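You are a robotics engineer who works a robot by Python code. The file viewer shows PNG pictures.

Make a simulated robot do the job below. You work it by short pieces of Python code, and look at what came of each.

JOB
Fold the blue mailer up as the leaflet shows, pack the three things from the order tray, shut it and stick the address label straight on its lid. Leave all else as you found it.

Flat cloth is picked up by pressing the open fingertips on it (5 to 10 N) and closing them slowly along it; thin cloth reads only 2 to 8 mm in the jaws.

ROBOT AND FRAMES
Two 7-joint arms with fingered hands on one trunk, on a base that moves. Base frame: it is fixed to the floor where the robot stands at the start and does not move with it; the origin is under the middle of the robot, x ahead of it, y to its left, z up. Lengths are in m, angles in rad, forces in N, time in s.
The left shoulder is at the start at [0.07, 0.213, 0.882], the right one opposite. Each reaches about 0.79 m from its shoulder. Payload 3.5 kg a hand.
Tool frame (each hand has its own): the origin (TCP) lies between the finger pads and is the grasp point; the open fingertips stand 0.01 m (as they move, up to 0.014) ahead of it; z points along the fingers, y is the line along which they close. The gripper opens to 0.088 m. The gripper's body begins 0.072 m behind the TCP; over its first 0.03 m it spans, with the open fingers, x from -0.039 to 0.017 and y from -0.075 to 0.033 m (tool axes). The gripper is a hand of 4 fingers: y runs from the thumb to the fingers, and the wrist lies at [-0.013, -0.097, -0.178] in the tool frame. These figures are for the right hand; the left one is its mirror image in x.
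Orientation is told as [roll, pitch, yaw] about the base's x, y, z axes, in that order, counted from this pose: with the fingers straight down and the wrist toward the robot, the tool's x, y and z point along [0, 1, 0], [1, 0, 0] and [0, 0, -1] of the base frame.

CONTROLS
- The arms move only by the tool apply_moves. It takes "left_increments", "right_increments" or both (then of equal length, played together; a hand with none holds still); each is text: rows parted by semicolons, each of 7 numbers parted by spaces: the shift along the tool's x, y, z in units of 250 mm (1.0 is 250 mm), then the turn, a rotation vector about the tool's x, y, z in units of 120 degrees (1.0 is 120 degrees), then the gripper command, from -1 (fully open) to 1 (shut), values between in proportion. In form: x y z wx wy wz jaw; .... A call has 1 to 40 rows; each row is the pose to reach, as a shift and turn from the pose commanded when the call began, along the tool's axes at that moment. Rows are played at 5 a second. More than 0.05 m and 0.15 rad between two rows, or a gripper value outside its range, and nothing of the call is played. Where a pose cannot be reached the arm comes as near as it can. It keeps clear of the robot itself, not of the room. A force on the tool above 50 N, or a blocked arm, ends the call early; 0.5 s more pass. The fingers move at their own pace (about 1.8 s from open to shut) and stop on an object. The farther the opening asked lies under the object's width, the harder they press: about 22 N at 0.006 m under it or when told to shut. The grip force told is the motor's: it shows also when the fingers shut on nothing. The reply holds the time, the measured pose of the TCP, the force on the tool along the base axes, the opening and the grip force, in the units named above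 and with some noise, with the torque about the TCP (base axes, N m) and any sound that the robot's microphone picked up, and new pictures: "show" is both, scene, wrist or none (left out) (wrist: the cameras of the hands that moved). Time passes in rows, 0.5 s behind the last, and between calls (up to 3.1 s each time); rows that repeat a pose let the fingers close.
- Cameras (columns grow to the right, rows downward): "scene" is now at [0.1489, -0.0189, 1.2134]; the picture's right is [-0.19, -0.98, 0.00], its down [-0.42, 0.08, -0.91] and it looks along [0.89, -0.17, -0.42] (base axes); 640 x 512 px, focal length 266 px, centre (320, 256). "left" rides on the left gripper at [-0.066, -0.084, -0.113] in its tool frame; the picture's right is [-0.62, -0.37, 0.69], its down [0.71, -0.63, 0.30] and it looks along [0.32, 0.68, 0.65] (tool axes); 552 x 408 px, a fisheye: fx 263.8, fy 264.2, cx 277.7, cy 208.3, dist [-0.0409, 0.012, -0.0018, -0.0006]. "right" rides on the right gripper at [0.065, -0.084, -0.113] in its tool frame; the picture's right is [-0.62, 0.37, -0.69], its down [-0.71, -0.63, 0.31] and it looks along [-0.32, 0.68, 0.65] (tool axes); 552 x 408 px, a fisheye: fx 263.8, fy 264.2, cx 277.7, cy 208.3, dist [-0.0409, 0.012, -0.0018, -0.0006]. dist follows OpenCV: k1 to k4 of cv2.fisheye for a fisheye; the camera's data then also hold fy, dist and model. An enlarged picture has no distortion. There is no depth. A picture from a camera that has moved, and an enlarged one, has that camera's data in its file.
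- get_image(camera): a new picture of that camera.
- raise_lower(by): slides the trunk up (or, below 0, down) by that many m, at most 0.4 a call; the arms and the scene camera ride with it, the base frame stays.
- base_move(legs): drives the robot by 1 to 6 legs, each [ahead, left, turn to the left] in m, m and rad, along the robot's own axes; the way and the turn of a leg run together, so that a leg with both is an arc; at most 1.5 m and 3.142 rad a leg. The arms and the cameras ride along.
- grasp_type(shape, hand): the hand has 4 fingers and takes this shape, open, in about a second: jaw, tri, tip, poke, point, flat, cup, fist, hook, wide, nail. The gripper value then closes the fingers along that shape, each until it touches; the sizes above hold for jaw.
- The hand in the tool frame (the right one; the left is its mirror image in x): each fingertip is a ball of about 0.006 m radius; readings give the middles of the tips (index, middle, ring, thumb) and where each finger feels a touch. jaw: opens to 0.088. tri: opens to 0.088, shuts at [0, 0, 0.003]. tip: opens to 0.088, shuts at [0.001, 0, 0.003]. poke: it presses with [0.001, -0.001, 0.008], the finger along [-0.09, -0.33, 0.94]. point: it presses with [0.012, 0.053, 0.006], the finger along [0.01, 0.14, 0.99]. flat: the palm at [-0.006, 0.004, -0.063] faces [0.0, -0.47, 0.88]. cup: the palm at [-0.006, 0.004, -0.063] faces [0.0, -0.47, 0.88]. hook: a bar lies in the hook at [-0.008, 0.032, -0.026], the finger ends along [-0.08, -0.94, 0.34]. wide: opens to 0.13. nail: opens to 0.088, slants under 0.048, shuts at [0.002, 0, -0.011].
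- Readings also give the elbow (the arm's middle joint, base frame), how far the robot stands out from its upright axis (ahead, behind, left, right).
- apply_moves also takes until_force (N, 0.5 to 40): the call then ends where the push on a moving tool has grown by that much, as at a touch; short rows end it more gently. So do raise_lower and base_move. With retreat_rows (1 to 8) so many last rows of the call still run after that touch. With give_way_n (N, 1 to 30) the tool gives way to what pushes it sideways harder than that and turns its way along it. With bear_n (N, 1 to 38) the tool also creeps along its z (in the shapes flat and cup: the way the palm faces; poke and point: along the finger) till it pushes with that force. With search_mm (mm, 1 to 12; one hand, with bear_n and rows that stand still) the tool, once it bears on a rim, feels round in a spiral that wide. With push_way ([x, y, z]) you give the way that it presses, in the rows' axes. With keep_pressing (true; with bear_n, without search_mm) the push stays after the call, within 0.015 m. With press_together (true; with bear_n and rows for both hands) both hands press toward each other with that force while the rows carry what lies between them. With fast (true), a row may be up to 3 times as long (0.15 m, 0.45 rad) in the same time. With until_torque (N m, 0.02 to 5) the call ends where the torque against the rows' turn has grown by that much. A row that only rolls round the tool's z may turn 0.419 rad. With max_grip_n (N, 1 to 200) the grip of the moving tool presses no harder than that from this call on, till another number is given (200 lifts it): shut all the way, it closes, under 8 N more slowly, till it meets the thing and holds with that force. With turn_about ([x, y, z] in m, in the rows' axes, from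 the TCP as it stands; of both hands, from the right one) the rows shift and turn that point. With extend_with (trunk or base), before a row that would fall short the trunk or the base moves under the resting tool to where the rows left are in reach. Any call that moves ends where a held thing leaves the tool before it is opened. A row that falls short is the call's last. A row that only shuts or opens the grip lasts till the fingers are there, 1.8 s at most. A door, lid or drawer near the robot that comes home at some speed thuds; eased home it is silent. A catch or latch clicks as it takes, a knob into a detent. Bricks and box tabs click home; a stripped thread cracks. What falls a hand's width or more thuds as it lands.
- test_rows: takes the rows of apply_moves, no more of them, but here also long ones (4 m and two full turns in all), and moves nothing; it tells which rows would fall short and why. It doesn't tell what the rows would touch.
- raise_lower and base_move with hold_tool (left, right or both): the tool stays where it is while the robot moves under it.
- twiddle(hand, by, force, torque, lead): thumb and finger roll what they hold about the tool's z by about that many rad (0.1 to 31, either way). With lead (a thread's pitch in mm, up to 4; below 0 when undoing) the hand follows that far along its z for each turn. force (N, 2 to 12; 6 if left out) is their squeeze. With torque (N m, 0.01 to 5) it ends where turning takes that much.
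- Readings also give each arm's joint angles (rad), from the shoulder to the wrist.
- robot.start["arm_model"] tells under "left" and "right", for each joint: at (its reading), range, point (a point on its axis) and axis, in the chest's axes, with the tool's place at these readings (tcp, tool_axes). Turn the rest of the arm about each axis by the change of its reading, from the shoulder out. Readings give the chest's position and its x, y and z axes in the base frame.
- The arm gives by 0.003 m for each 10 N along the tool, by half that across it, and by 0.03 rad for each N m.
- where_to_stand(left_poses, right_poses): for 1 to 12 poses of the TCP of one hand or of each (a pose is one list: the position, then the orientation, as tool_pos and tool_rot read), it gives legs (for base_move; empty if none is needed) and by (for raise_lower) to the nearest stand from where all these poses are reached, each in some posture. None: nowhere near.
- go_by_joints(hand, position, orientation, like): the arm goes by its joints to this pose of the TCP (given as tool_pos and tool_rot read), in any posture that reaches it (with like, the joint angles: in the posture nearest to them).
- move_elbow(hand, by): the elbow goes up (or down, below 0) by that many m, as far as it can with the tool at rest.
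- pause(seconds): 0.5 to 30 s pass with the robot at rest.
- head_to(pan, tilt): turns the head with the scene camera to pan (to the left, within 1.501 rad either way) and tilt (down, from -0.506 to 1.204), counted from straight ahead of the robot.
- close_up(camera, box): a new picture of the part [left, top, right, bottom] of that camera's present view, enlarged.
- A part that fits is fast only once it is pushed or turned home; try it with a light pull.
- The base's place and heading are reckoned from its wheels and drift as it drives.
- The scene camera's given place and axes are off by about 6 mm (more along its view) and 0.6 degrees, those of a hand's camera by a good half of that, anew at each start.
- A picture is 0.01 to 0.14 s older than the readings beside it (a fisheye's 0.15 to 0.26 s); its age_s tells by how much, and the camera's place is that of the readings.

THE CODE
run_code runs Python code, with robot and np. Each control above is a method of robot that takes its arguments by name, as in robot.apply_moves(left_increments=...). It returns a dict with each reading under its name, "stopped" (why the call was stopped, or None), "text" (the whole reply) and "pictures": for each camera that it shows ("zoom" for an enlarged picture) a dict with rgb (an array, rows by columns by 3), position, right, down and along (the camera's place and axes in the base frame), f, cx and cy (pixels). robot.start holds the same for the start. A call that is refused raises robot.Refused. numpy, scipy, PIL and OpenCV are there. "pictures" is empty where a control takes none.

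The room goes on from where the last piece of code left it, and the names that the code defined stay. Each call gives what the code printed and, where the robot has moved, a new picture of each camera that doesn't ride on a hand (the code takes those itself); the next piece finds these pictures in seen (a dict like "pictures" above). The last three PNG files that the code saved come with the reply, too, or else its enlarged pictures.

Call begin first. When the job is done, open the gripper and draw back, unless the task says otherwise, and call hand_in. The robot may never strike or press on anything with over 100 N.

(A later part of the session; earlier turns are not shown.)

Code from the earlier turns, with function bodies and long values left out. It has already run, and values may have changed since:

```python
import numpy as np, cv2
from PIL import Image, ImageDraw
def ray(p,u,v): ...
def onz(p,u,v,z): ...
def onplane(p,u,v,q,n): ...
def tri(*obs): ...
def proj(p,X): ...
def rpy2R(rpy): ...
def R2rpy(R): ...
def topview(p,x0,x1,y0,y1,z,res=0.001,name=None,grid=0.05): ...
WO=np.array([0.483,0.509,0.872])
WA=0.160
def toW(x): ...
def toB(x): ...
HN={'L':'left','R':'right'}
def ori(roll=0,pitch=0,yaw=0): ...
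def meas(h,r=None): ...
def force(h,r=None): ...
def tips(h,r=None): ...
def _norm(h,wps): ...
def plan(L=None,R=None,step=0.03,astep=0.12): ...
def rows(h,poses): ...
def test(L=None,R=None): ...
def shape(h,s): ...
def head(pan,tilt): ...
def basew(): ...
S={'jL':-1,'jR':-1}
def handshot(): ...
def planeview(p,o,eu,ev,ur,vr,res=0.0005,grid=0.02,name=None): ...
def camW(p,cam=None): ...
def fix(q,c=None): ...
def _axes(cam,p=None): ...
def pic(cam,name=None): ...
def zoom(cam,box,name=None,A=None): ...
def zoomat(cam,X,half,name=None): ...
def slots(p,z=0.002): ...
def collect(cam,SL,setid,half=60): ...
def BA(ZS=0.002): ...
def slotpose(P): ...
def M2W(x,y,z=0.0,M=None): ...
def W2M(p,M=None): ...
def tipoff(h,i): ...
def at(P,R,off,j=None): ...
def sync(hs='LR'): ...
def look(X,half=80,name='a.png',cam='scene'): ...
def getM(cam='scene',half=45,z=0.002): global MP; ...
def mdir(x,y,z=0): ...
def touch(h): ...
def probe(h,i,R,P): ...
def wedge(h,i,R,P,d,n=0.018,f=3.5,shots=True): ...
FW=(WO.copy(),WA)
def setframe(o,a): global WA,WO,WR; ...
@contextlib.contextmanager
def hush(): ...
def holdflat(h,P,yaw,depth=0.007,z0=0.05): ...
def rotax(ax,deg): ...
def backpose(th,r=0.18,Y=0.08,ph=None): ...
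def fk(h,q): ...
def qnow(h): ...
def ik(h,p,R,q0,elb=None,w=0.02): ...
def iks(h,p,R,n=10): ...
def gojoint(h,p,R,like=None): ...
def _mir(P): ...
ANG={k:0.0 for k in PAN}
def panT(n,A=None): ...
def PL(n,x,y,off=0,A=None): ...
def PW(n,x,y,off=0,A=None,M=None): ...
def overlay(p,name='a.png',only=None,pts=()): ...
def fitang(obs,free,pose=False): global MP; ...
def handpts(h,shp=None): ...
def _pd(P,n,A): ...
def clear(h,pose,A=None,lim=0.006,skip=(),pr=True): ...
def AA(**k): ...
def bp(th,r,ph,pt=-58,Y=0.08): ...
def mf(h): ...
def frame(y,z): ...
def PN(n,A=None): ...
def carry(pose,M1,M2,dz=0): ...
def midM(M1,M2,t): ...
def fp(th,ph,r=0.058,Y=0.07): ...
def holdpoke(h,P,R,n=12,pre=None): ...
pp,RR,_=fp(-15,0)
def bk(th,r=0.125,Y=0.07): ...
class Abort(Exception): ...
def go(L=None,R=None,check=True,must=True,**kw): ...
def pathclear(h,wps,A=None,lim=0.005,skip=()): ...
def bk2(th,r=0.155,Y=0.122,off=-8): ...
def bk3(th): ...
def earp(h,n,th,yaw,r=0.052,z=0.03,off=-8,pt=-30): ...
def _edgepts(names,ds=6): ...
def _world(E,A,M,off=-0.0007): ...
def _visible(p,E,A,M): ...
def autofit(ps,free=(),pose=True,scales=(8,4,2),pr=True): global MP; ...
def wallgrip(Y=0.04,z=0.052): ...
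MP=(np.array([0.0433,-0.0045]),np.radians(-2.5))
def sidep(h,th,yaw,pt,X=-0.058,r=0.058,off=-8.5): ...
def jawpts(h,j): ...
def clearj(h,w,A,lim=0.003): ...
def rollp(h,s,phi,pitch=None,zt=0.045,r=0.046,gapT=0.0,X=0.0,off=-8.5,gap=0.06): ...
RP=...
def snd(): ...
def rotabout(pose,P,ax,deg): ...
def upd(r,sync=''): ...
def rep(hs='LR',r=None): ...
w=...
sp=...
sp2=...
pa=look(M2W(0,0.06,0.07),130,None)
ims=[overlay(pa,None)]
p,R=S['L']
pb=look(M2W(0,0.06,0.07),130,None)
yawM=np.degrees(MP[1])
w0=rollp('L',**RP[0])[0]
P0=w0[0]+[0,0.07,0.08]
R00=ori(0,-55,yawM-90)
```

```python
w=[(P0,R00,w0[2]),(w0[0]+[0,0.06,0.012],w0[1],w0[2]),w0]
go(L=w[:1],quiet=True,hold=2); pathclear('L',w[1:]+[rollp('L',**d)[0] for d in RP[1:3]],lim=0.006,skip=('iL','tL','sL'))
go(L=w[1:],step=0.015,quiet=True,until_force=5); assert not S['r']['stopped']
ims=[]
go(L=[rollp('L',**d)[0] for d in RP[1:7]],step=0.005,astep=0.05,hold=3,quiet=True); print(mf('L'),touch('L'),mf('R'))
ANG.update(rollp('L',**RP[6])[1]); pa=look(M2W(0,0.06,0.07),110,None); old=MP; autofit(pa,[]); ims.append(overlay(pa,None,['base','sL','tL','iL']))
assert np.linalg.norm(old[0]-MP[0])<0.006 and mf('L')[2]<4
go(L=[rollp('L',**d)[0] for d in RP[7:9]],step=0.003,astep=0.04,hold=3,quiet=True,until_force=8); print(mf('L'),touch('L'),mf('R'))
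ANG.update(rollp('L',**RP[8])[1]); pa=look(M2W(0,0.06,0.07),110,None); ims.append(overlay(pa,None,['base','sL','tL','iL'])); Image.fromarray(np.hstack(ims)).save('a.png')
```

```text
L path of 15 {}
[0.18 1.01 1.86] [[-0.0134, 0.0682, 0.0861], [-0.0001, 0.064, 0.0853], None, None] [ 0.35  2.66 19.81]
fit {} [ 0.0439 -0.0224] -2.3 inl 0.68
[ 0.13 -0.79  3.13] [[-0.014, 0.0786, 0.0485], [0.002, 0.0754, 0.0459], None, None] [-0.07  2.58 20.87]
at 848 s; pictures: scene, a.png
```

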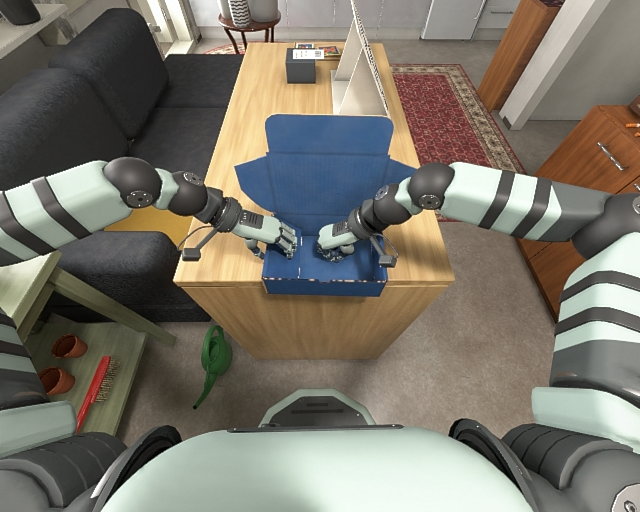

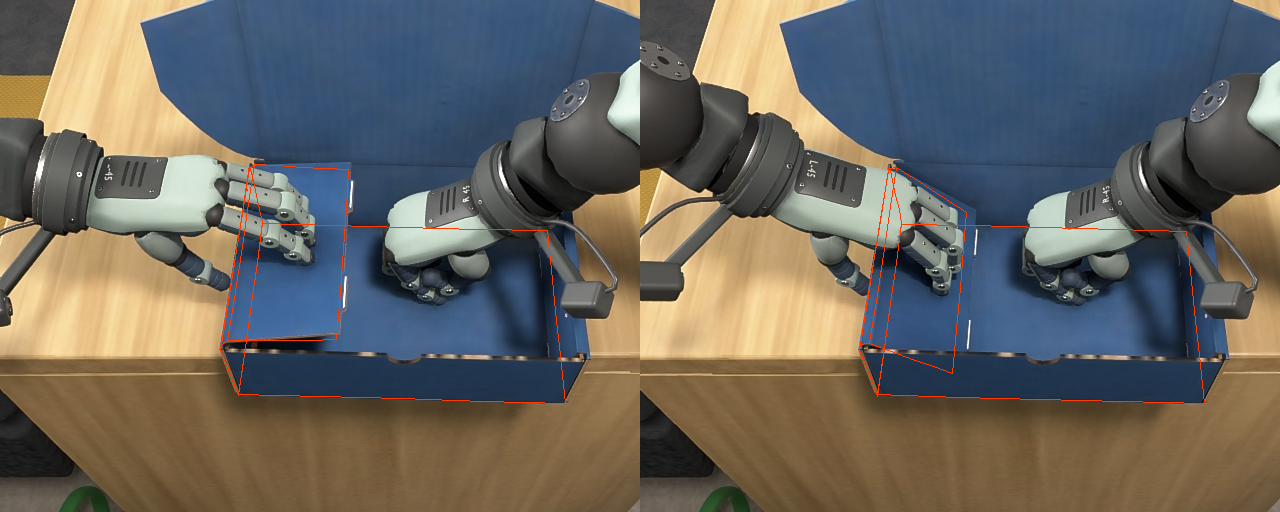

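```python
RQ=[dict(s=90,phi=148,r=0.055,zt=0.028,gapT=0.002),dict(s=90,phi=158,r=0.060,zt=0.019,gapT=0.001)]
go(L=[rollp('L',**d)[0] for d in RQ],step=0.002,astep=0.03,hold=3,quiet=True,until_force=10,max_grip_n=200); print(mf('L'),touch('L'),S['r']['left_finger_gap'],W2M(meas('L')[0]),np.degrees(R2rpy(S['L'][1])))
p=S['L'][0]
go(L=[(p+mdir(0,0.002,0.0005),None,0.55),(p+mdir(0,0.005,0.002),None,1.0)],hold=6,quiet=True,check=False)
print(W2M(meas('L')[0]),mf('L'),S['r']['left_finger_gap'],S['r']['left_gripper_force'],touch('L'))
for k in range(7):
    if S['r']['left_finger_gap']<0.0106: break
    T=tips('L')[3]; p,R=rotabout(S['L'],T,mdir(1,0),-2.2); f=mf('L')
    go(L=[(p+mdir(0,np.clip(f[1]*0.0004+0.0005,-0.001,0.002),np.clip((f[2]+2)*0.0003,-0.001,0.001)),R)],hold=4,quiet=True,check=False)
    print(k,W2M(tips('L')[1]),W2M(tips('L')[3]),mf('L'),S['r']['left_finger_gap'])
a=zoomat('right',M2W(-0.041,0.108,0.004),45,'a.png'); look(M2W(-0.04,0.11,0.05),45,'b.png')
```

```text
[ 0.11 -0.88  1.67] [[-0.0138, 0.0862, 0.0232], [-0.0001, 0.0866, 0.024], None, None] 0.0368 [-0.0085  0.1056  0.0269] [  0.      -4.7572 -92.3672]
[-0.0086  0.1127  0.0277] [-0.33  0.34 -0.16] 0.0247 22.2 [[-0.0139, 0.0956, 0.0268], [0.0012, 0.0959, 0.0264], [0.0138, 0.0959, 0.0281], [-0.0077, 0.1205, 0.025]]
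0 [0.0015 0.0928 0.0274] [-0.0084  0.1246  0.0255] [-0.08  2.69 -2.95] 0.0237
1 [0.0009 0.0944 0.0277] [-0.0095  0.1249  0.0246] [ 0.02  1.74 -4.  ] 0.0235
2 [0.0003 0.0966 0.0277] [-0.0085  0.125   0.0243] [-0.84  2.34 -0.04] 0.0204
3 [0.0012 0.1012 0.0297] [-0.0102  0.1247  0.0257] [-0.47  1.01 -2.79] 0.0191
4 [0.0009 0.1005 0.0289] [-0.0095  0.1229  0.0248] [ 0.06  0.35 -5.01] 0.0174
5 [0.0005 0.1051 0.0303] [-0.0081  0.1238  0.0249] [-0.13  0.97 -1.34] 0.0138
6 [0.0009 0.1051 0.0306] [-0.0086  0.1233  0.0248] [ 0.75 -1.46 -2.07] 0.0125
at 864 s; pictures: scene, a.png, b.png
```

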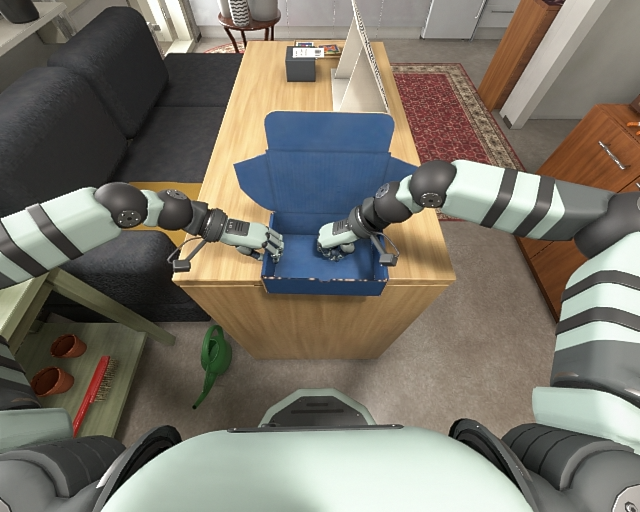

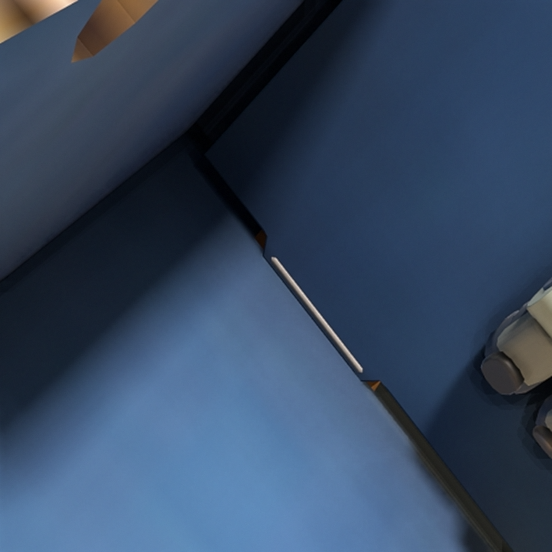

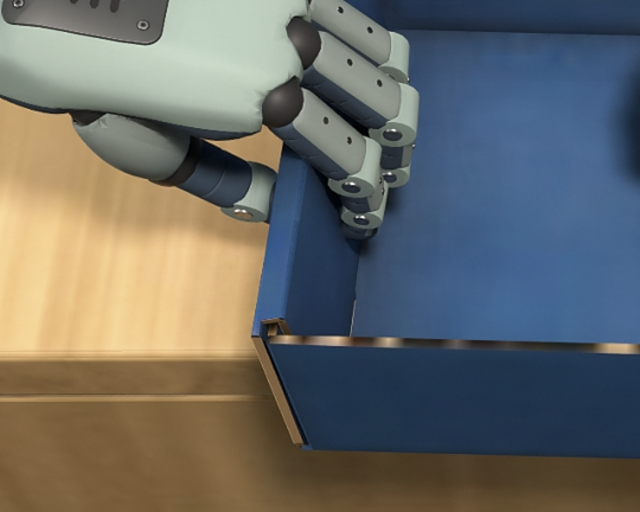

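```python
for k in range(3):
    go(L=[(S['L'][0]+mdir(0,0.0015,0.0),)],hold=4,quiet=True,check=False)
    print(k,mf('L'),S['r']['left_finger_gap'],touch('L'))
    if S['r']['left_finger_gap']<0.0105 or mf('L')[1]<-6: break
for k in range(11):
    T=tips('L')[3]; p,R=rotabout(S['L'],T,mdir(1,0),2.6); f=mf('L')
    go(L=[(p+mdir(0,np.clip(f[1]*0.0003,-0.001,0.001),-0.001 if k>=5 else 0),R)],hold=3,quiet=True,check=False)
    print(k,W2M(tips('L')[1]),W2M(tips('L')[3]),mf('L'),S['r']['left_finger_gap'])
    if mf('L')[2]>8 or S['r']['left_finger_gap']>0.014: break
a=zoomat('right',M2W(-0.041,0.108,0.004),45,'a.png'); look(M2W(-0.04,0.11,0.05),45,'b.png')
```

```text
0 [ 0.55 -3.67 -2.42] 0.0121 [[-0.0177, 0.1112, 0.076], [-0.0004, 0.1097, 0.0309], [0.0141, 0.1091, 0.036], [-0.0087, 0.1198, 0.0249]]
1 [ 0.78 -5.83 -2.83] 0.0122 [[-0.0173, 0.1118, 0.0751], [0.0003, 0.1102, 0.0306], [0.0134, 0.109, 0.0353], [-0.0099, 0.121, 0.025]]
2 [ 1.39 -6.54 -3.14] 0.0122 [[-0.0166, 0.1137, 0.075], [0.0003, 0.1119, 0.0304], [0.0144, 0.1119, 0.0339], [-0.0085, 0.1216, 0.0252]]
0 [0.0011 0.1084 0.0316] [-0.0082  0.1268  0.0277] [ 1.51 -4.8  -2.28] 0.012
1 [0.0007 0.1083 0.0312] [-0.0091  0.125   0.0284] [ 0.38 -1.95 -0.71] 0.0112
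2 [0.0009 0.1081 0.0306] [-0.0089  0.1249  0.0285] [-0.12 -0.26  0.49] 0.0111
3 [0.0017 0.1076 0.0295] [-0.0079  0.1252  0.0272] [ 1.24 -0.11  0.19] 0.0102
4 [0.0014 0.1085 0.0296] [-0.0087  0.1256  0.0267] [-0.39  0.42  0.21] 0.0087
5 [0.0014 0.1085 0.0288] [-0.008   0.124   0.0273] [-0.87  0.44  2.63] 0.0087
 !! heard: click, click
6 [0.0014 0.1083 0.0281] [-0.0074  0.1257  0.0268] [-1.    1.11  4.85] 0.0087
7 [-0.0002  0.1067  0.0276] [-0.0091  0.1241  0.0271] [-1.21  1.71  7.2 ] 0.0088
 !! heard: click, click
8 [-0.0003  0.1069  0.0271] [-0.009   0.1244  0.0274] [-1.49 -1.09  8.43] 0.009
at 878 s; pictures: scene, a.png, b.png
```

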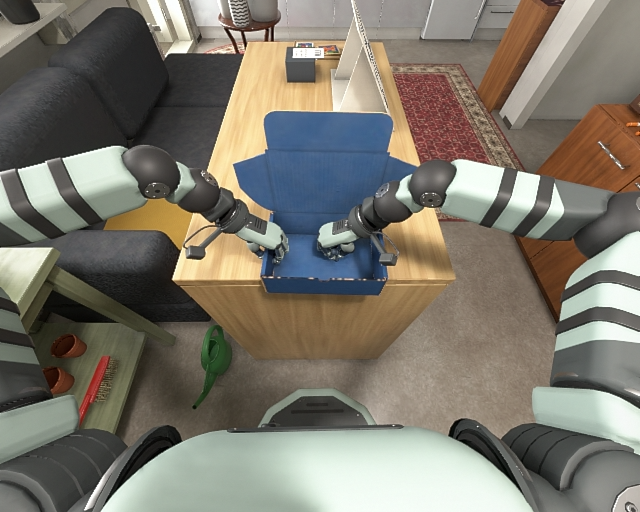

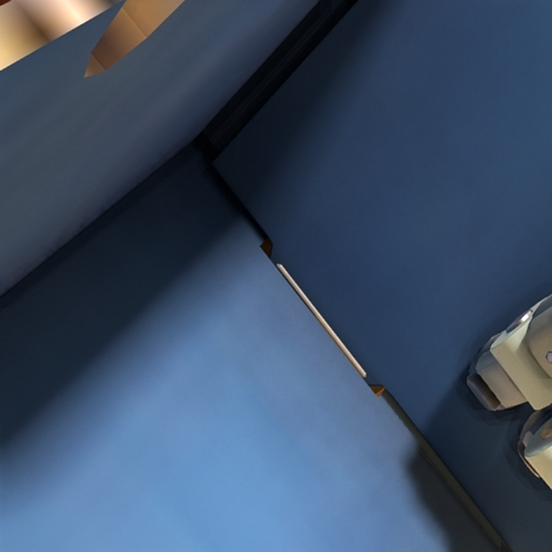

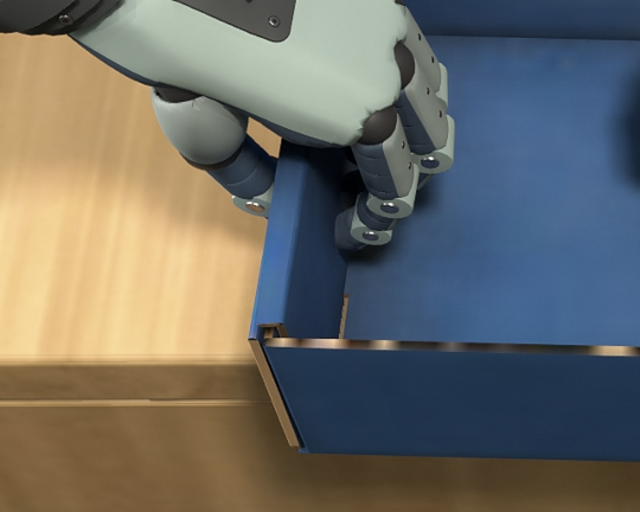

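```python
go(L=[(S['L'][0]+[0,0,0.002],)],hold=2,quiet=True,check=False)
go(L=[(None,None,0.72),(None,None,0.65),(None,None,0.55),(None,None,0.4),(None,None,0.2)],hold=3,quiet=True,check=False); sync('L'); print(touch('L'),mf('L'))
ANG.update(sL=90,tL=90,iL=90,efL=90,ebL=90)
Rl=ori(0,0,yawM-90)
go(L=[(M2W(-0.009,0.116,0.04),Rl),(M2W(-0.009,0.116,0.11),Rl),(M2W(-0.03,0.22,0.14),Rl)],step=0.01,quiet=True,until_force=5)
a=zoomat('right',M2W(-0.041,0.112,0.004),35)['rgb']; b=zoomat('right',M2W(0.041,0.112,0.004),35)['rgb']; Image.fromarray(np.hstack([a,b])).save('b.png')
sync('R'); p,R=S['R']; go(R=[(p+[0,0,0.025],R),(p+[0,0.0,0.12],R),(p+[-0.03,-0.19,0.14],R)],quiet=True)
pb=look(M2W(0,0,0.08),150,None); autofit(pb,['back','front','sL','sR','lid']); Image.fromarray(pb['rgb']).save('a.png')
```

```text
[] [-0.16 -0.27 -0.27]
fit {'back': 91.3, 'front': 88.5, 'sL': 89.4, 'sR': 89.4, 'lid': -7.3} [ 0.044  -0.0212] -2.2 inl 0.7
at 895 s; pictures: scene, b.png, a.png
```

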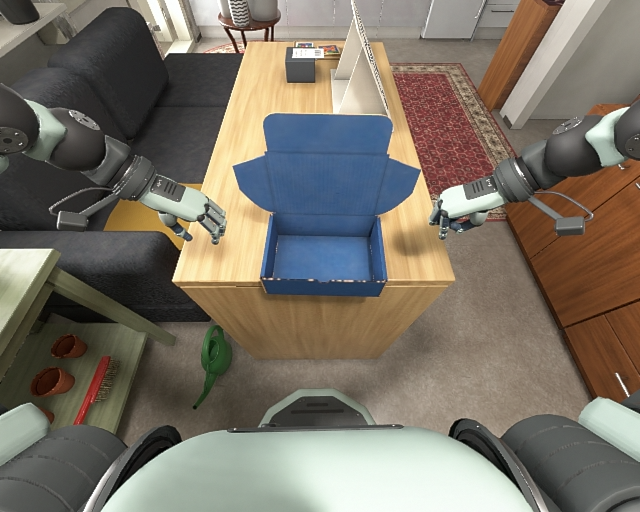

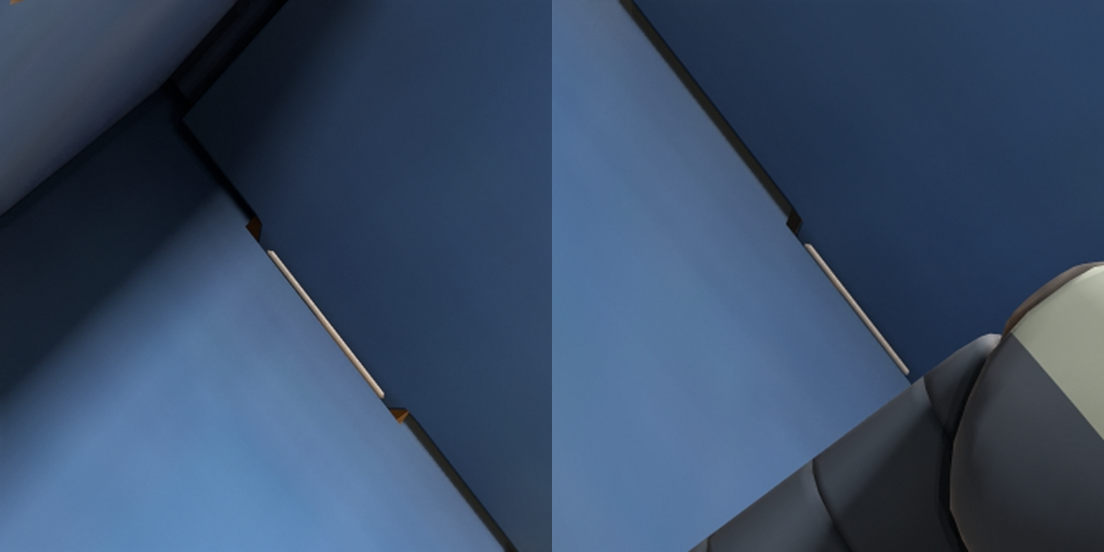

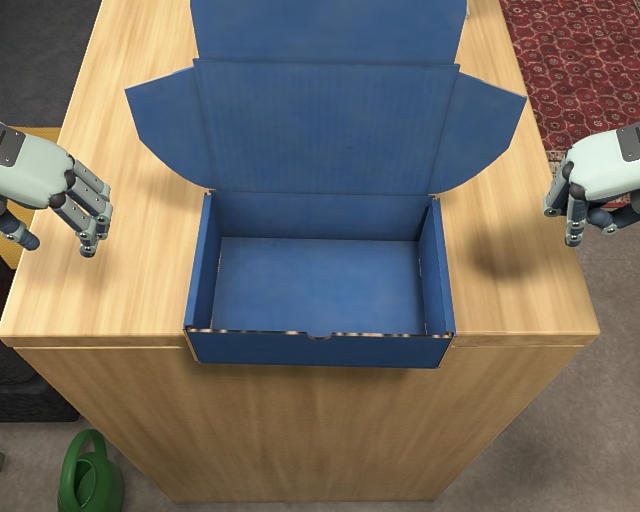

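```python
yawM=np.degrees(MP[1]); Rl=ori(0,0,yawM-90); sync()
G=M2W(-0.012,0.1175,0.056)
w=[(G+[0,0,0.06],Rl,0.2),(G,Rl)]; assert not pathclear('L',w,lim=0.003)
go(L=w[:1],quiet=True,hold=1); sync('L'); go(L=w[1:],step=0.008,quiet=True,until_force=4)
go(L=[(None,None,0.7)],hold=2,quiet=True); go(L=[(None,None,1)],hold=5,max_grip_n=9,quiet=True); print(touch('L'),mf('L'))
M1=MP; g0=tuple(S['L']); M2=(np.array([0.135,0.0]),np.radians(1.5))
go(L=[carry(g0,M1,midM(M1,M2,t),0.0005) for t in (0.5,1)],step=0.005,astep=0.03,until_force=6)
go(L=[(None,None,0.7),(None,None,0.2)],hold=4,quiet=True)
p,R=S['L']; go(L=[(p+[0,0,0.06],R),(p+[-0.06,0.12,0.12],ori(0,0,-50))],quiet=True)
MP=(M2[0],0.0); pb=look(M2W(0,0,0.08),140,None); autofit(pb,['back','lid']); overlay(pb)
```

```text
L path of 11 {}
[[-0.016, 0.1148, 0.0524], [-0.0018, 0.1148, 0.0529], [0.0118, 0.1146, 0.0558], [-0.0113, 0.1236, 0.0525]] [-0.17  0.05  0.16]
L p [0.1192 0.1201 0.0568] rpy [  0.2   0.3 -88.4] F [ 0.4  0.5 -0.5] gap 0.0051 gf 8.6 err [-0.8  3.   0.3] elb [-0.1   0.38  0.31]
fit {'back': 93.7, 'lid': -11.5} [0.136  0.0042] 1.5 inl 0.67
at 914 s; pictures: scene, a.png
```

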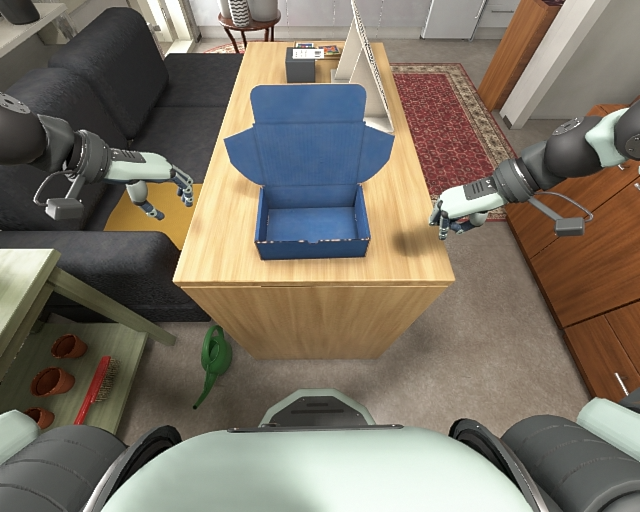

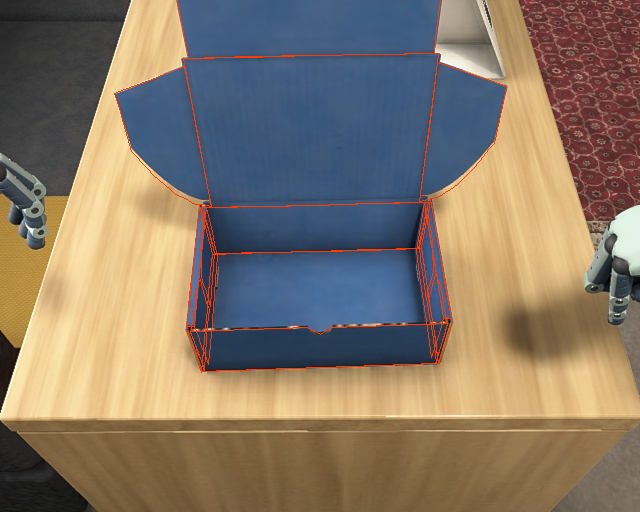

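```python
FE=(WO.copy(),WA); MPE=MP
upd(robot.raise_lower(by=0.13)); sync()
shape('R','jaw'); shape('L','jaw')
go(L=[([0.0,0.20,0.30],ori(0,0,-15))],R=[([0.0,-0.20,0.30],ori(0,0,15))])
print(S['r']['stands out'],qnow('L'),qnow('R'))
head(0,0.8)
r=upd(robot.base_move(legs=[[0,-0.76,0],[0,0,np.pi/2],[0,-0.7,0]])); print(r['stopped'])
setframe(*FW); sync(); print(basew()); head(-0.6,0.9)
```

```text
L p [0.0016 0.2011 0.2988] rpy [  0.2   0.1 -14.6] F [0.  0.3 0.2] gap 0.0857 gf 0.1 err [ 1.6  1.1 -1.2] elb [-0.23  0.45  0.5 ]
R p [ 0.0023 -0.2019  0.3005] rpy [-0.3 -0.1 15. ] F [1.1 0.7 1. ] gap 0.0803 gf 0.0 err [ 2.3 -1.9  0.5] elb [-0.23 -0.46  0.49]
[0.475, 0.264, 0.522, 0.522] [ 2.491  1.066  1.36   2.443  1.342 -0.136 -0.391] [ 2.464  1.065  1.391  2.443  1.351 -0.131 -0.394]
None
(array([-0.4269, -0.2933,  0.3683]), np.float64(0.04829965422162575))
at 938 s; pictures: scene
```

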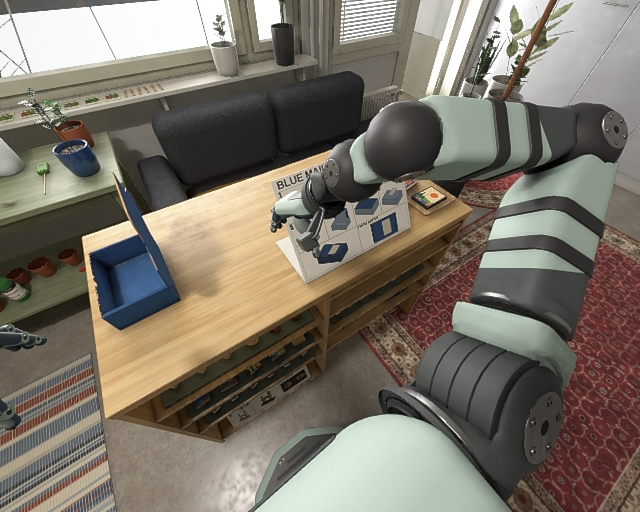

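```python
r=upd(robot.base_move(legs=[[0,0,-0.048],[0,-0.66,0]])); print(r['stopped']); sync(); print(basew())
head(-0.25,0.95)
go(R=[([0.0,-1.33,0.30],ori(0,0,20))],quiet=True)
p=pic('scene'); topview(p,-0.1,0.8,-1.4,-0.4,0.0,0.0015,'a.png',0.1)
zoomat('scene',[0.27,-1.1,0],70,'b.png')
```

```text
None
(array([-0.4206, -0.9413,  0.3715]), np.float64(0.012250784024092255))
at 949 s; pictures: scene, a.png, b.png
```

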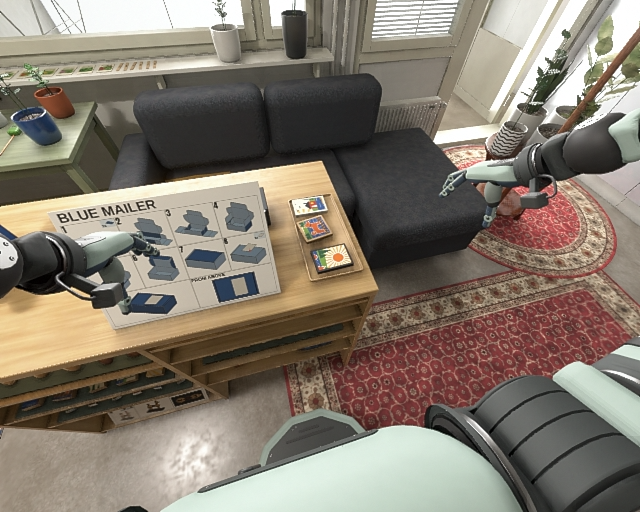

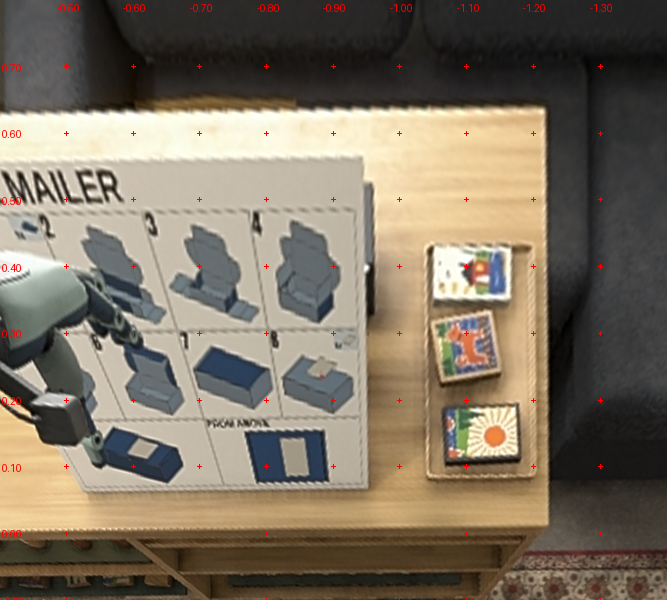

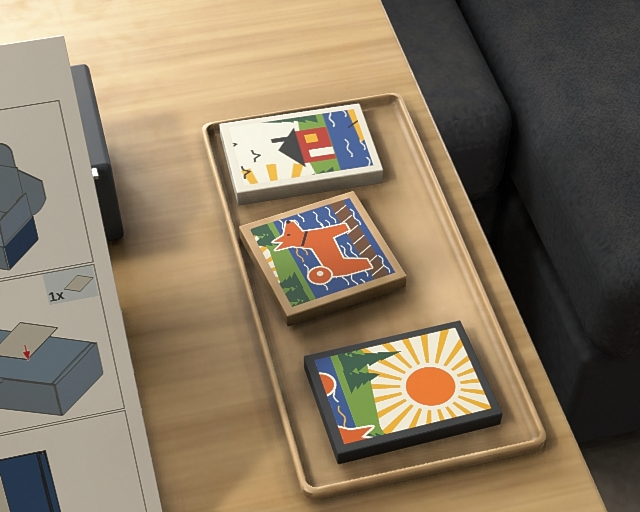

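```python
r=upd(robot.base_move(legs=[[0.10,-0.03,-0.012]])); print(r['stopped']); sync(); print(basew())
head(-0.2,1.0)
go(R=[([0.10,-1.27,0.16],ori(0,10,15))],quiet=True); upd(robot.pause(seconds=1))
ps=zoomat('scene',[0.27,-1.11,0.01],62,'a.png')
pr=zoomat('right',[0.26,-1.11,0.01],125,'b.png')
```

```text
None
(array([-0.318 , -0.9711,  0.3695]), np.float64(-0.003055002086515791))
at 959 s; pictures: scene, a.png, b.png
```

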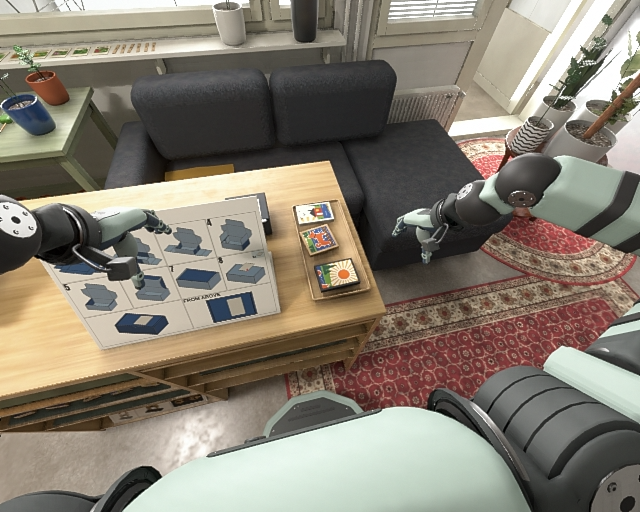

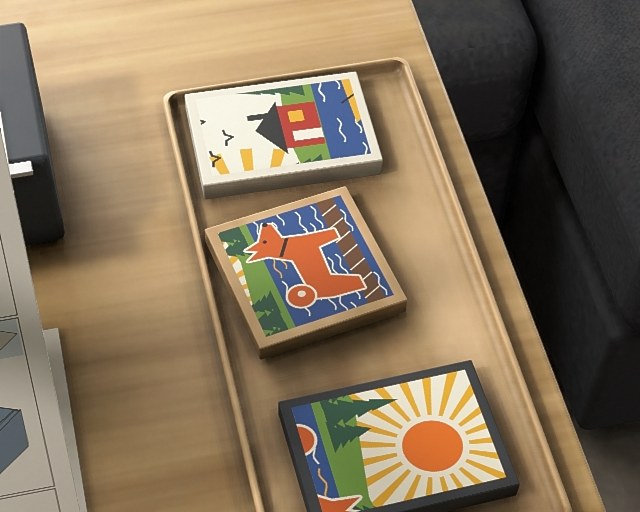

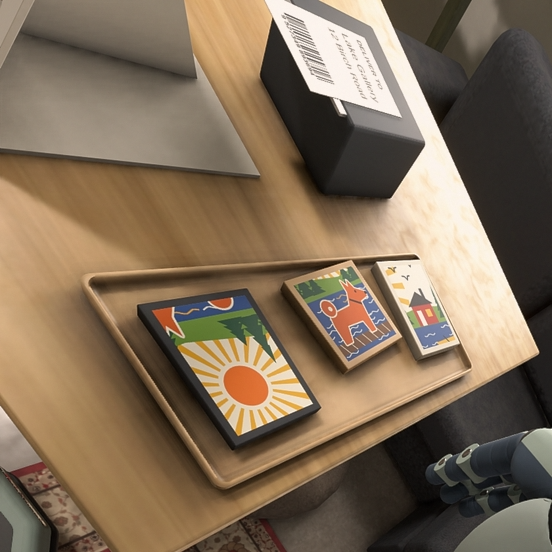

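```python
pts={'sun_fl':((279,402),(138,305)),'sun_bl':None,
}
def T2(a,b): 
    x,e=tri((ps,*a),(pr,*b)); return x
# pairs: (scene px),(right px)
pairs={'sun back-left':((279,402),(247,288)),'sun back-right':((472,360),(321,406)),'sun front-right':((519,484),(236,439)),
'horse back-left':((205,229),(353,260)),'horse back-right':((346,186),(401,334)),'horse front-right':((406,298),(346,367)),'horse front-left':((261,349),(284,282)),
'house back-left':((185,93),(419,260)),'house back-right':((357,72),(460,343)),'house front-right':((381,162),(421,353)),'house front-left':((203,185),(378,262)),
'tray bl':((166,94),(418,256)),'tray br':((407,60),(471,367))}
for k,(a,b) in pairs.items(): print(k,*tri((ps,*a),(pr,*b)))
print(onz(pr,138,305,0.018),onz(pr,84,276,0.01),onz(pr,222,488,0.01))
ps2=zoomat('scene',[0.27,-1.11,0.01],75); topview(ps2,0.05,0.47,-1.25,-1.0,0.018,0.0005,'a.png',0.02)
topview(pr,0.05,0.47,-1.25,-1.0,0.018,0.0005,'b.png',0.02)
```

```text
sun back-left [ 0.1782 -1.0636  0.0167] [0.0019, 0.0019]
sun back-right [ 0.1811 -1.1736  0.0202] [0.0019, 0.0019]
sun front-right [ 0.1029 -1.1751  0.0214] [0.0036, 0.0036]
horse back-left [ 0.3043 -1.0455  0.0162] [0.0022, 0.0022]
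horse back-right [ 0.3129 -1.133   0.0227] [0.0008, 0.0008]
horse front-right [ 0.2276 -1.1481  0.02  ] [0.0005, 0.0005]
horse front-left [ 0.2145 -1.061   0.0157] [0.0018, 0.0018]
house back-left [ 0.4101 -1.0511  0.0175] [0.0001, 0.0001]
house back-right [ 0.4046 -1.162   0.0211] [0.0009, 0.0009]
house front-right [ 0.3278 -1.1585  0.0224] [0.0012, 0.0012]
house front-left [ 0.3366 -1.0502  0.0175] [0.0022, 0.0022]
tray bl [ 0.4213 -1.0406  0.0092] [0.0014, 0.0014]
tray br [ 0.4081 -1.1954  0.0195] [0.0008, 0.0008]
[ 0.1    -1.0677  0.018 ] [ 0.0836 -1.0405  0.01  ] [ 0.083  -1.2004  0.01  ]
at 961 s; pictures: a.png, b.png
```

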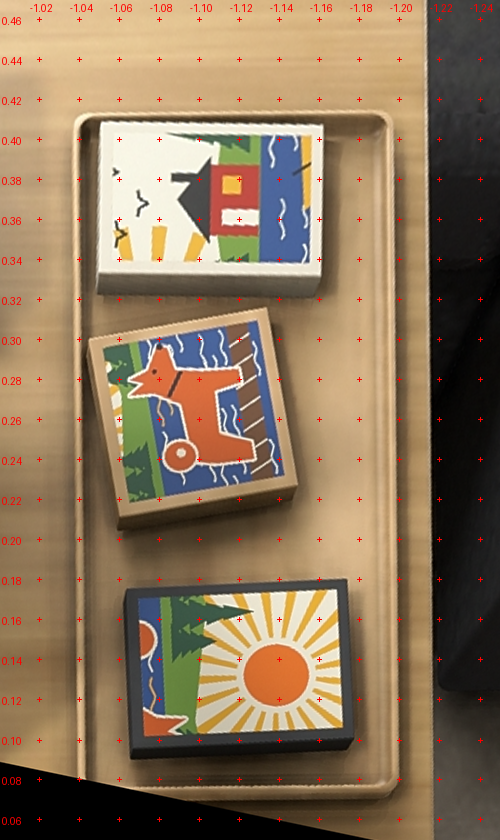

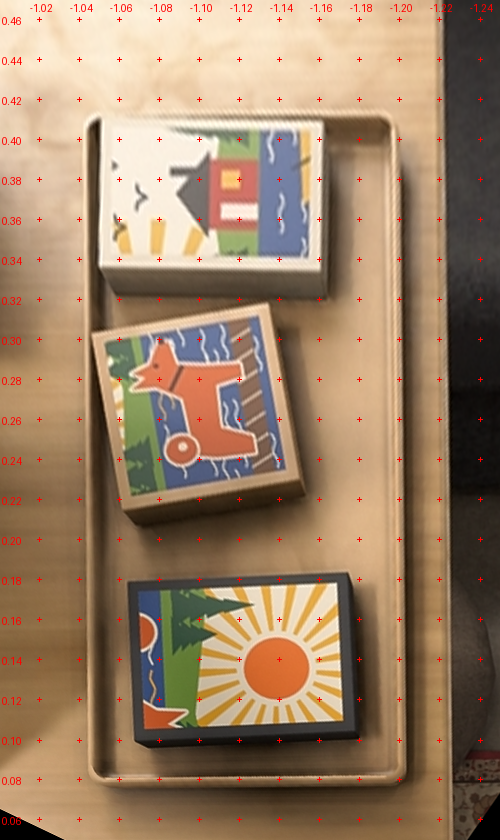

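```python
IT={'sun':([0.1405,-1.121],2.3,0.079),'horse':([0.265,-1.098],9.5,0.090),'house':([0.370,-1.106],-1,0.074)}
shape('R','wide')
for j in (-1,-0.6,-0.4,-0.2):
    go(R=[(None,None,j)],hold=5,quiet=True,check=False); print(j,S['r']['right_finger_gap'],S['r']['right_fingertips'])
sync()
c,yw,wd=IT['sun']; RL=ori(0,0,yw)
test(L=[([0.05,-0.95,0.25],ori(0,0,-10)),([c[0],c[1],0.12],RL),([c[0],c[1],0.016],RL)])
for q,e in iks('L',np.r_[c,0.016],RL,6): print(q.round(2),e.round(2))
t,R=meas('R'); p=zoomat('right',t+R@[0,0,-0.01],125); planeview(p,t,R[:,1],R[:,2],(-0.085,0.085),(-0.07,0.02),0.0003,0.01,'a.png')
```

```text
-1 0.1299 [[0.0048, 0.0699, -0.0117], [-0.0108, 0.0712, -0.0109], [-0.0233, 0.071, -0.0135], [0.0005, -0.0711, -0.0137]]
-0.6 0.1048 [[0.0057, 0.058, -0.003], [-0.0089, 0.0573, -0.0023], [-0.0234, 0.0592, -0.0042], [0.0002, -0.0584, -0.0032]]
-0.4 0.09 [[0.0044, 0.0509, 0.0015], [-0.0092, 0.0517, 0.0027], [-0.0226, 0.0521, -0.0017], [0.0, -0.0519, 0.001]]
-0.2 0.0797 [[0.0039, 0.0447, 0.0037], [-0.0087, 0.0456, 0.003], [-0.0226, 0.0464, 0.0002], [0.0002, -0.0459, 0.0021]]
left hand would fall short: row 5, 6 (row 5: the arm would meet the robot's body; short by 0.019 m and 0.017 rad; another posture of the arm reaches the last pose; with extend_with the robot looks for a place from which the rows are in reach)
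left fingertips at the last pose, as now bent (base frame): [[0.852, -0.574, 0.895], [0.85, -0.559, 0.894], [0.847, -0.546, 0.897], [0.754, -0.588, 0.896]]
[ 1.37 -0.37  1.37  1.1   1.35  0.76 -0.06] [ 0.01 -0.89  0.31]
[ 0.72 -0.16  1.95  1.38  0.16  1.59 -1.75] [-0.05 -0.84  0.16]
at 972 s; pictures: scene, a.png
```

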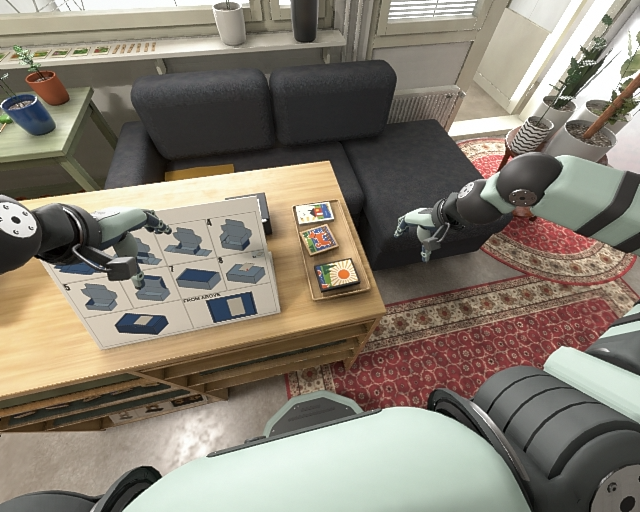

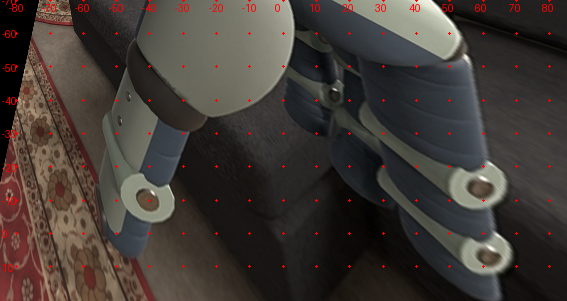

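```python
r=upd(robot.base_move(legs=[[0,-0.12,0]])); sync(); print(basew()); head(0,1.0)
go(L=[([0.07,-1.0,0.25],ori(0,0,-10)),([c[0],c[1],0.075],RL,-1)]); sync('L')
def itemrect(c,yw,wd,ln,z=0.019):
    a=np.radians(yw); ex=np.array([np.cos(a),np.sin(a)]); ey=np.array([-np.sin(a),np.cos(a)])
    return np.array([np.r_[np.array(c)+ex*sx*wd/2+ey*sy*ln/2,z] for sx,sy in ((-1,-1),(-1,1),(1,1),(1,-1))])
def drawpolys(p,polys,name=None):
    im=Image.fromarray(p['rgb']); d=ImageDraw.Draw(im)
    for V in polys:
        V=np.vstack([V,V[:1]]); V=np.vstack([np.linspace(V[i],V[i+1],6) for i in range(len(V)-1)]); d.line([tuple(x) for x in proj(p,V)],fill=(0,255,0),width=1)
    if name: im.save(name)
    return np.array(im)
LN={'sun':0.110,'horse':0.090,'house':0.111}
polys=[itemrect(*IT[k],LN[k]) for k in IT]
pl=zoomat('left',np.r_[c,0.02],130); topview(pl,0.05,0.25,-1.22,-1.02,0.019,0.0004,'a.png',0.02); drawpolys(pl,polys,'b.png')
```

```text
(array([-0.3181, -1.106 ,  0.3729]), np.float64(0.0003812506457820114))
L p [ 0.1387 -1.1212  0.0727] rpy [-0.1  0.2  2.4] F [-0.7  0.3  0.1] gap 0.0857 gf 0.0 err [-1.8 -0.2 -2.3] elb [ 0.03 -0.94  0.45]
at 979 s; pictures: scene, a.png, b.png
```

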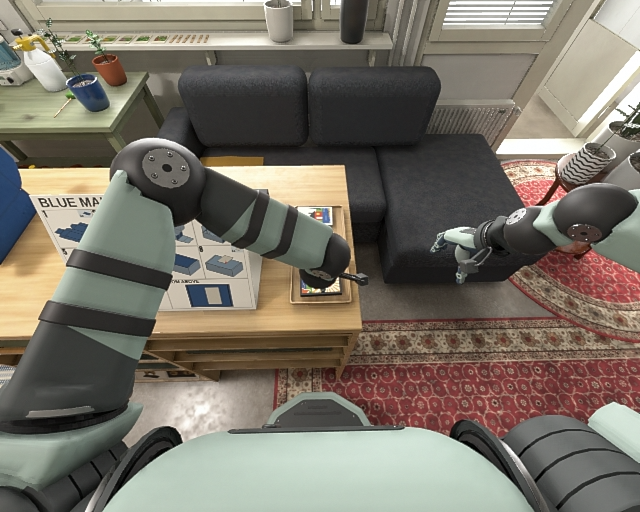

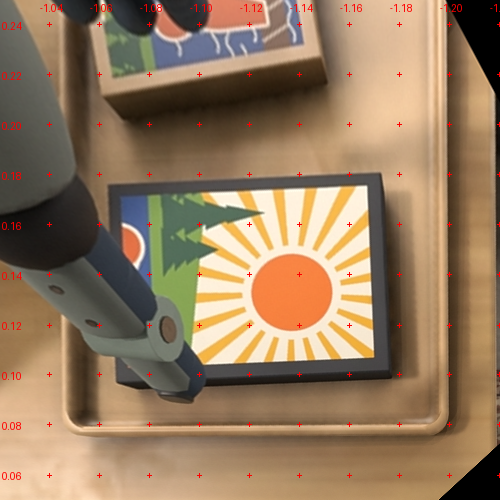

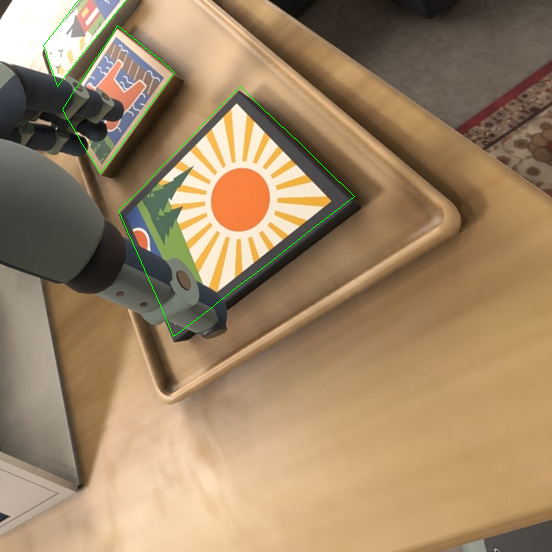

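```python
def pick(h,c,R,z=0.016,jopen=None,n=12):
    P=np.r_[c,0.0]
    go(**{h:[(P+[0,0,0.04],R,jopen)]},quiet=True,hold=2,step=0.015); sync(h)
    go(**{h:[(P+[0,0,0.036],R)]},quiet=True,hold=1)
    go(**{h:[(P+[0,0,z],R)]},step=0.003,until_force=3,quiet=True); print('down',meas(h)[0],touch(h) and S['r'].get(HN[h]+'_touch'))
    if meas(h)[0][2]>z+0.004: raise Abort('stopped high')
    go(**{h:[(None,None,0.6)]},hold=6,max_grip_n=n,quiet=True); print('grip',S['r'][HN[h]+'_finger_gap'],S['r'][HN[h]+'_gripper_force'],S['r'].get(HN[h]+'_touch'),mf(h))
    p=S[h][0]; go(**{h:[(p+[0,0,0.012],)]},step=0.003,quiet=True); go(**{h:[(p+[0,0,0.05],)]},step=0.008,hold=4,quiet=True)
    print('up',S['r'][HN[h]+'_finger_gap'],mf(h),S['r'].get(HN[h]+'_touch'))
pick('L',[0.1397,-1.123],RL); pic('left','left.png')
```

```text
down [ 0.1426 -1.1223  0.0154] []
grip 0.0747 12.4 [[-0.0047, 0.039, 0.0], [0.0104, 0.0392, 0.0023], [0.0231, 0.0391, 0.0006], [-0.0002, -0.0412, -0.0023]] [-0.19 -0.09  0.43]
up 0.0756 [-0.1  -0.04 -0.72] [[-0.0062, 0.0383, 0.0009], [0.0087, 0.0395, 0.0025], [0.0231, 0.0392, -0.0002], [-0.0001, -0.0422, -0.0019]]
at 989 s; pictures: scene, left.png
```

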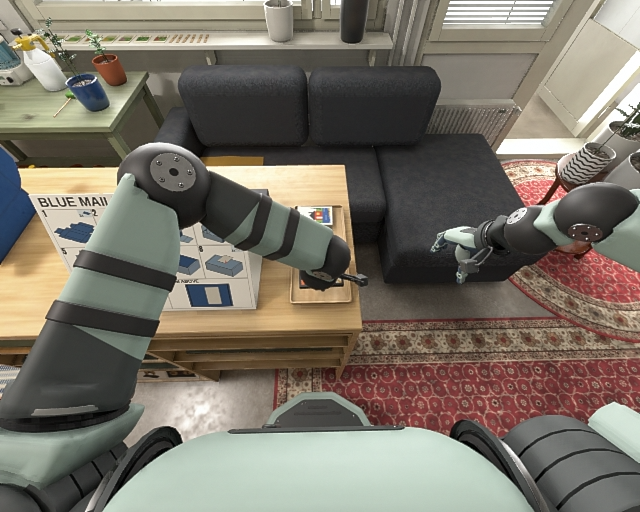

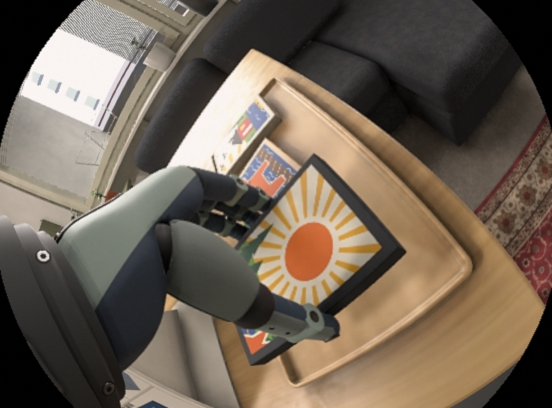

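```python
go(L=[([0.10,-1.08,0.2],ori(0,0,0)),([0.05,-0.90,0.29],ori(0,0,-10))],quiet=True,step=0.02); print(S['r']['left_finger_gap'])
c,yw,wd=IT['horse']; RR=ori(0,0,yw)
go(R=[([0.2,-1.2,0.14],RR,-0.52),([c[0],c[1],0.07],RR)],hold=2); sync('R'); print(S['r']['right_finger_gap'],tips('R'))
pr=zoomat('right',np.r_[c[0]+0.02,c[1],0.02],130); topview(pr,0.19,0.43,-1.2,-1.0,0.0195,0.0004,'a.png',0.02)
pl=zoomat('left',[0.32,-1.1,0.02],70); topview(pl,0.19,0.43,-1.2,-1.0,0.0195,0.0004,'b.png',0.02)
```

```text
Traceback (most recent call last):
  File "code117", line 1, in <module>
    go(L=[([0.10,-1.08,0.2],ori(0,0,0)),([0.05,-0.90,0.29],ori(0,0,-10))],quiet=True,step=0.02); print(S['r']['left_finger_gap'])
    ~~^^^^^^^^^^^^^^^^^^^^^^^^^^^^^^^^^^^^^^^^^^^^^^^^^^^^^^^^^^^^^^^^^^^^^^^^^^^^^^^^^^^^^^^^^
Abort: left hand would fall short: row 6, 7 (row 6: joint 4 at its end (1 is at the shoulder); short by 0.018 m and 0.017 rad; the last pose is in reach with the trunk moved by -0.05 m; with extend_with the robot looks for a place from which the rows are in reach) of 7
at 989 s; pictures: scene
```

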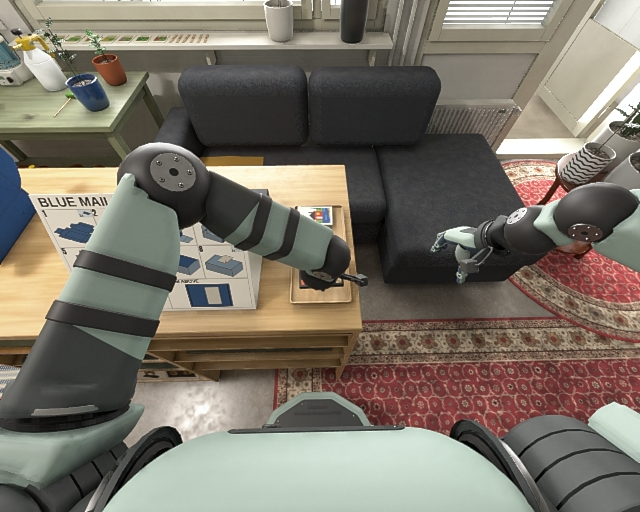

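```python
go(L=[([0.125,-1.09,0.2],ori(0,0,0)),([0.11,-1.03,0.33],ori(0,0,-5)),([0.095,-0.88,0.35],ori(0,0,-10))],quiet=True,step=0.02); print(S['r']['left_finger_gap'])
c,yw,wd=IT['horse']; RR=ori(0,0,yw)
go(R=[([0.2,-1.2,0.14],RR,-0.52),([c[0],c[1],0.07],RR)],hold=2); sync('R'); print(S['r']['right_finger_gap'],tips('R'))
pr=zoomat('right',np.r_[c[0]+0.02,c[1],0.02],130); topview(pr,0.19,0.43,-1.2,-1.0,0.0195,0.0004,'a.png',0.02)
```

```text
0.0747
R p [ 0.2654 -1.0963  0.0704] rpy [-0.2 -0.1  9.5] F [-0.   0.4  0.2] gap 0.0967 gf 0.0 err [0.4 1.7 0.4] elb [ 0.04 -1.31  0.4 ]
0.0967 [[ 0.3155 -1.0827  0.0693]
 [ 0.3227 -1.096   0.0697]
 [ 0.3244 -1.109   0.0732]
 [ 0.2116 -1.1053  0.0721]]
at 999 s; pictures: scene, a.png
```

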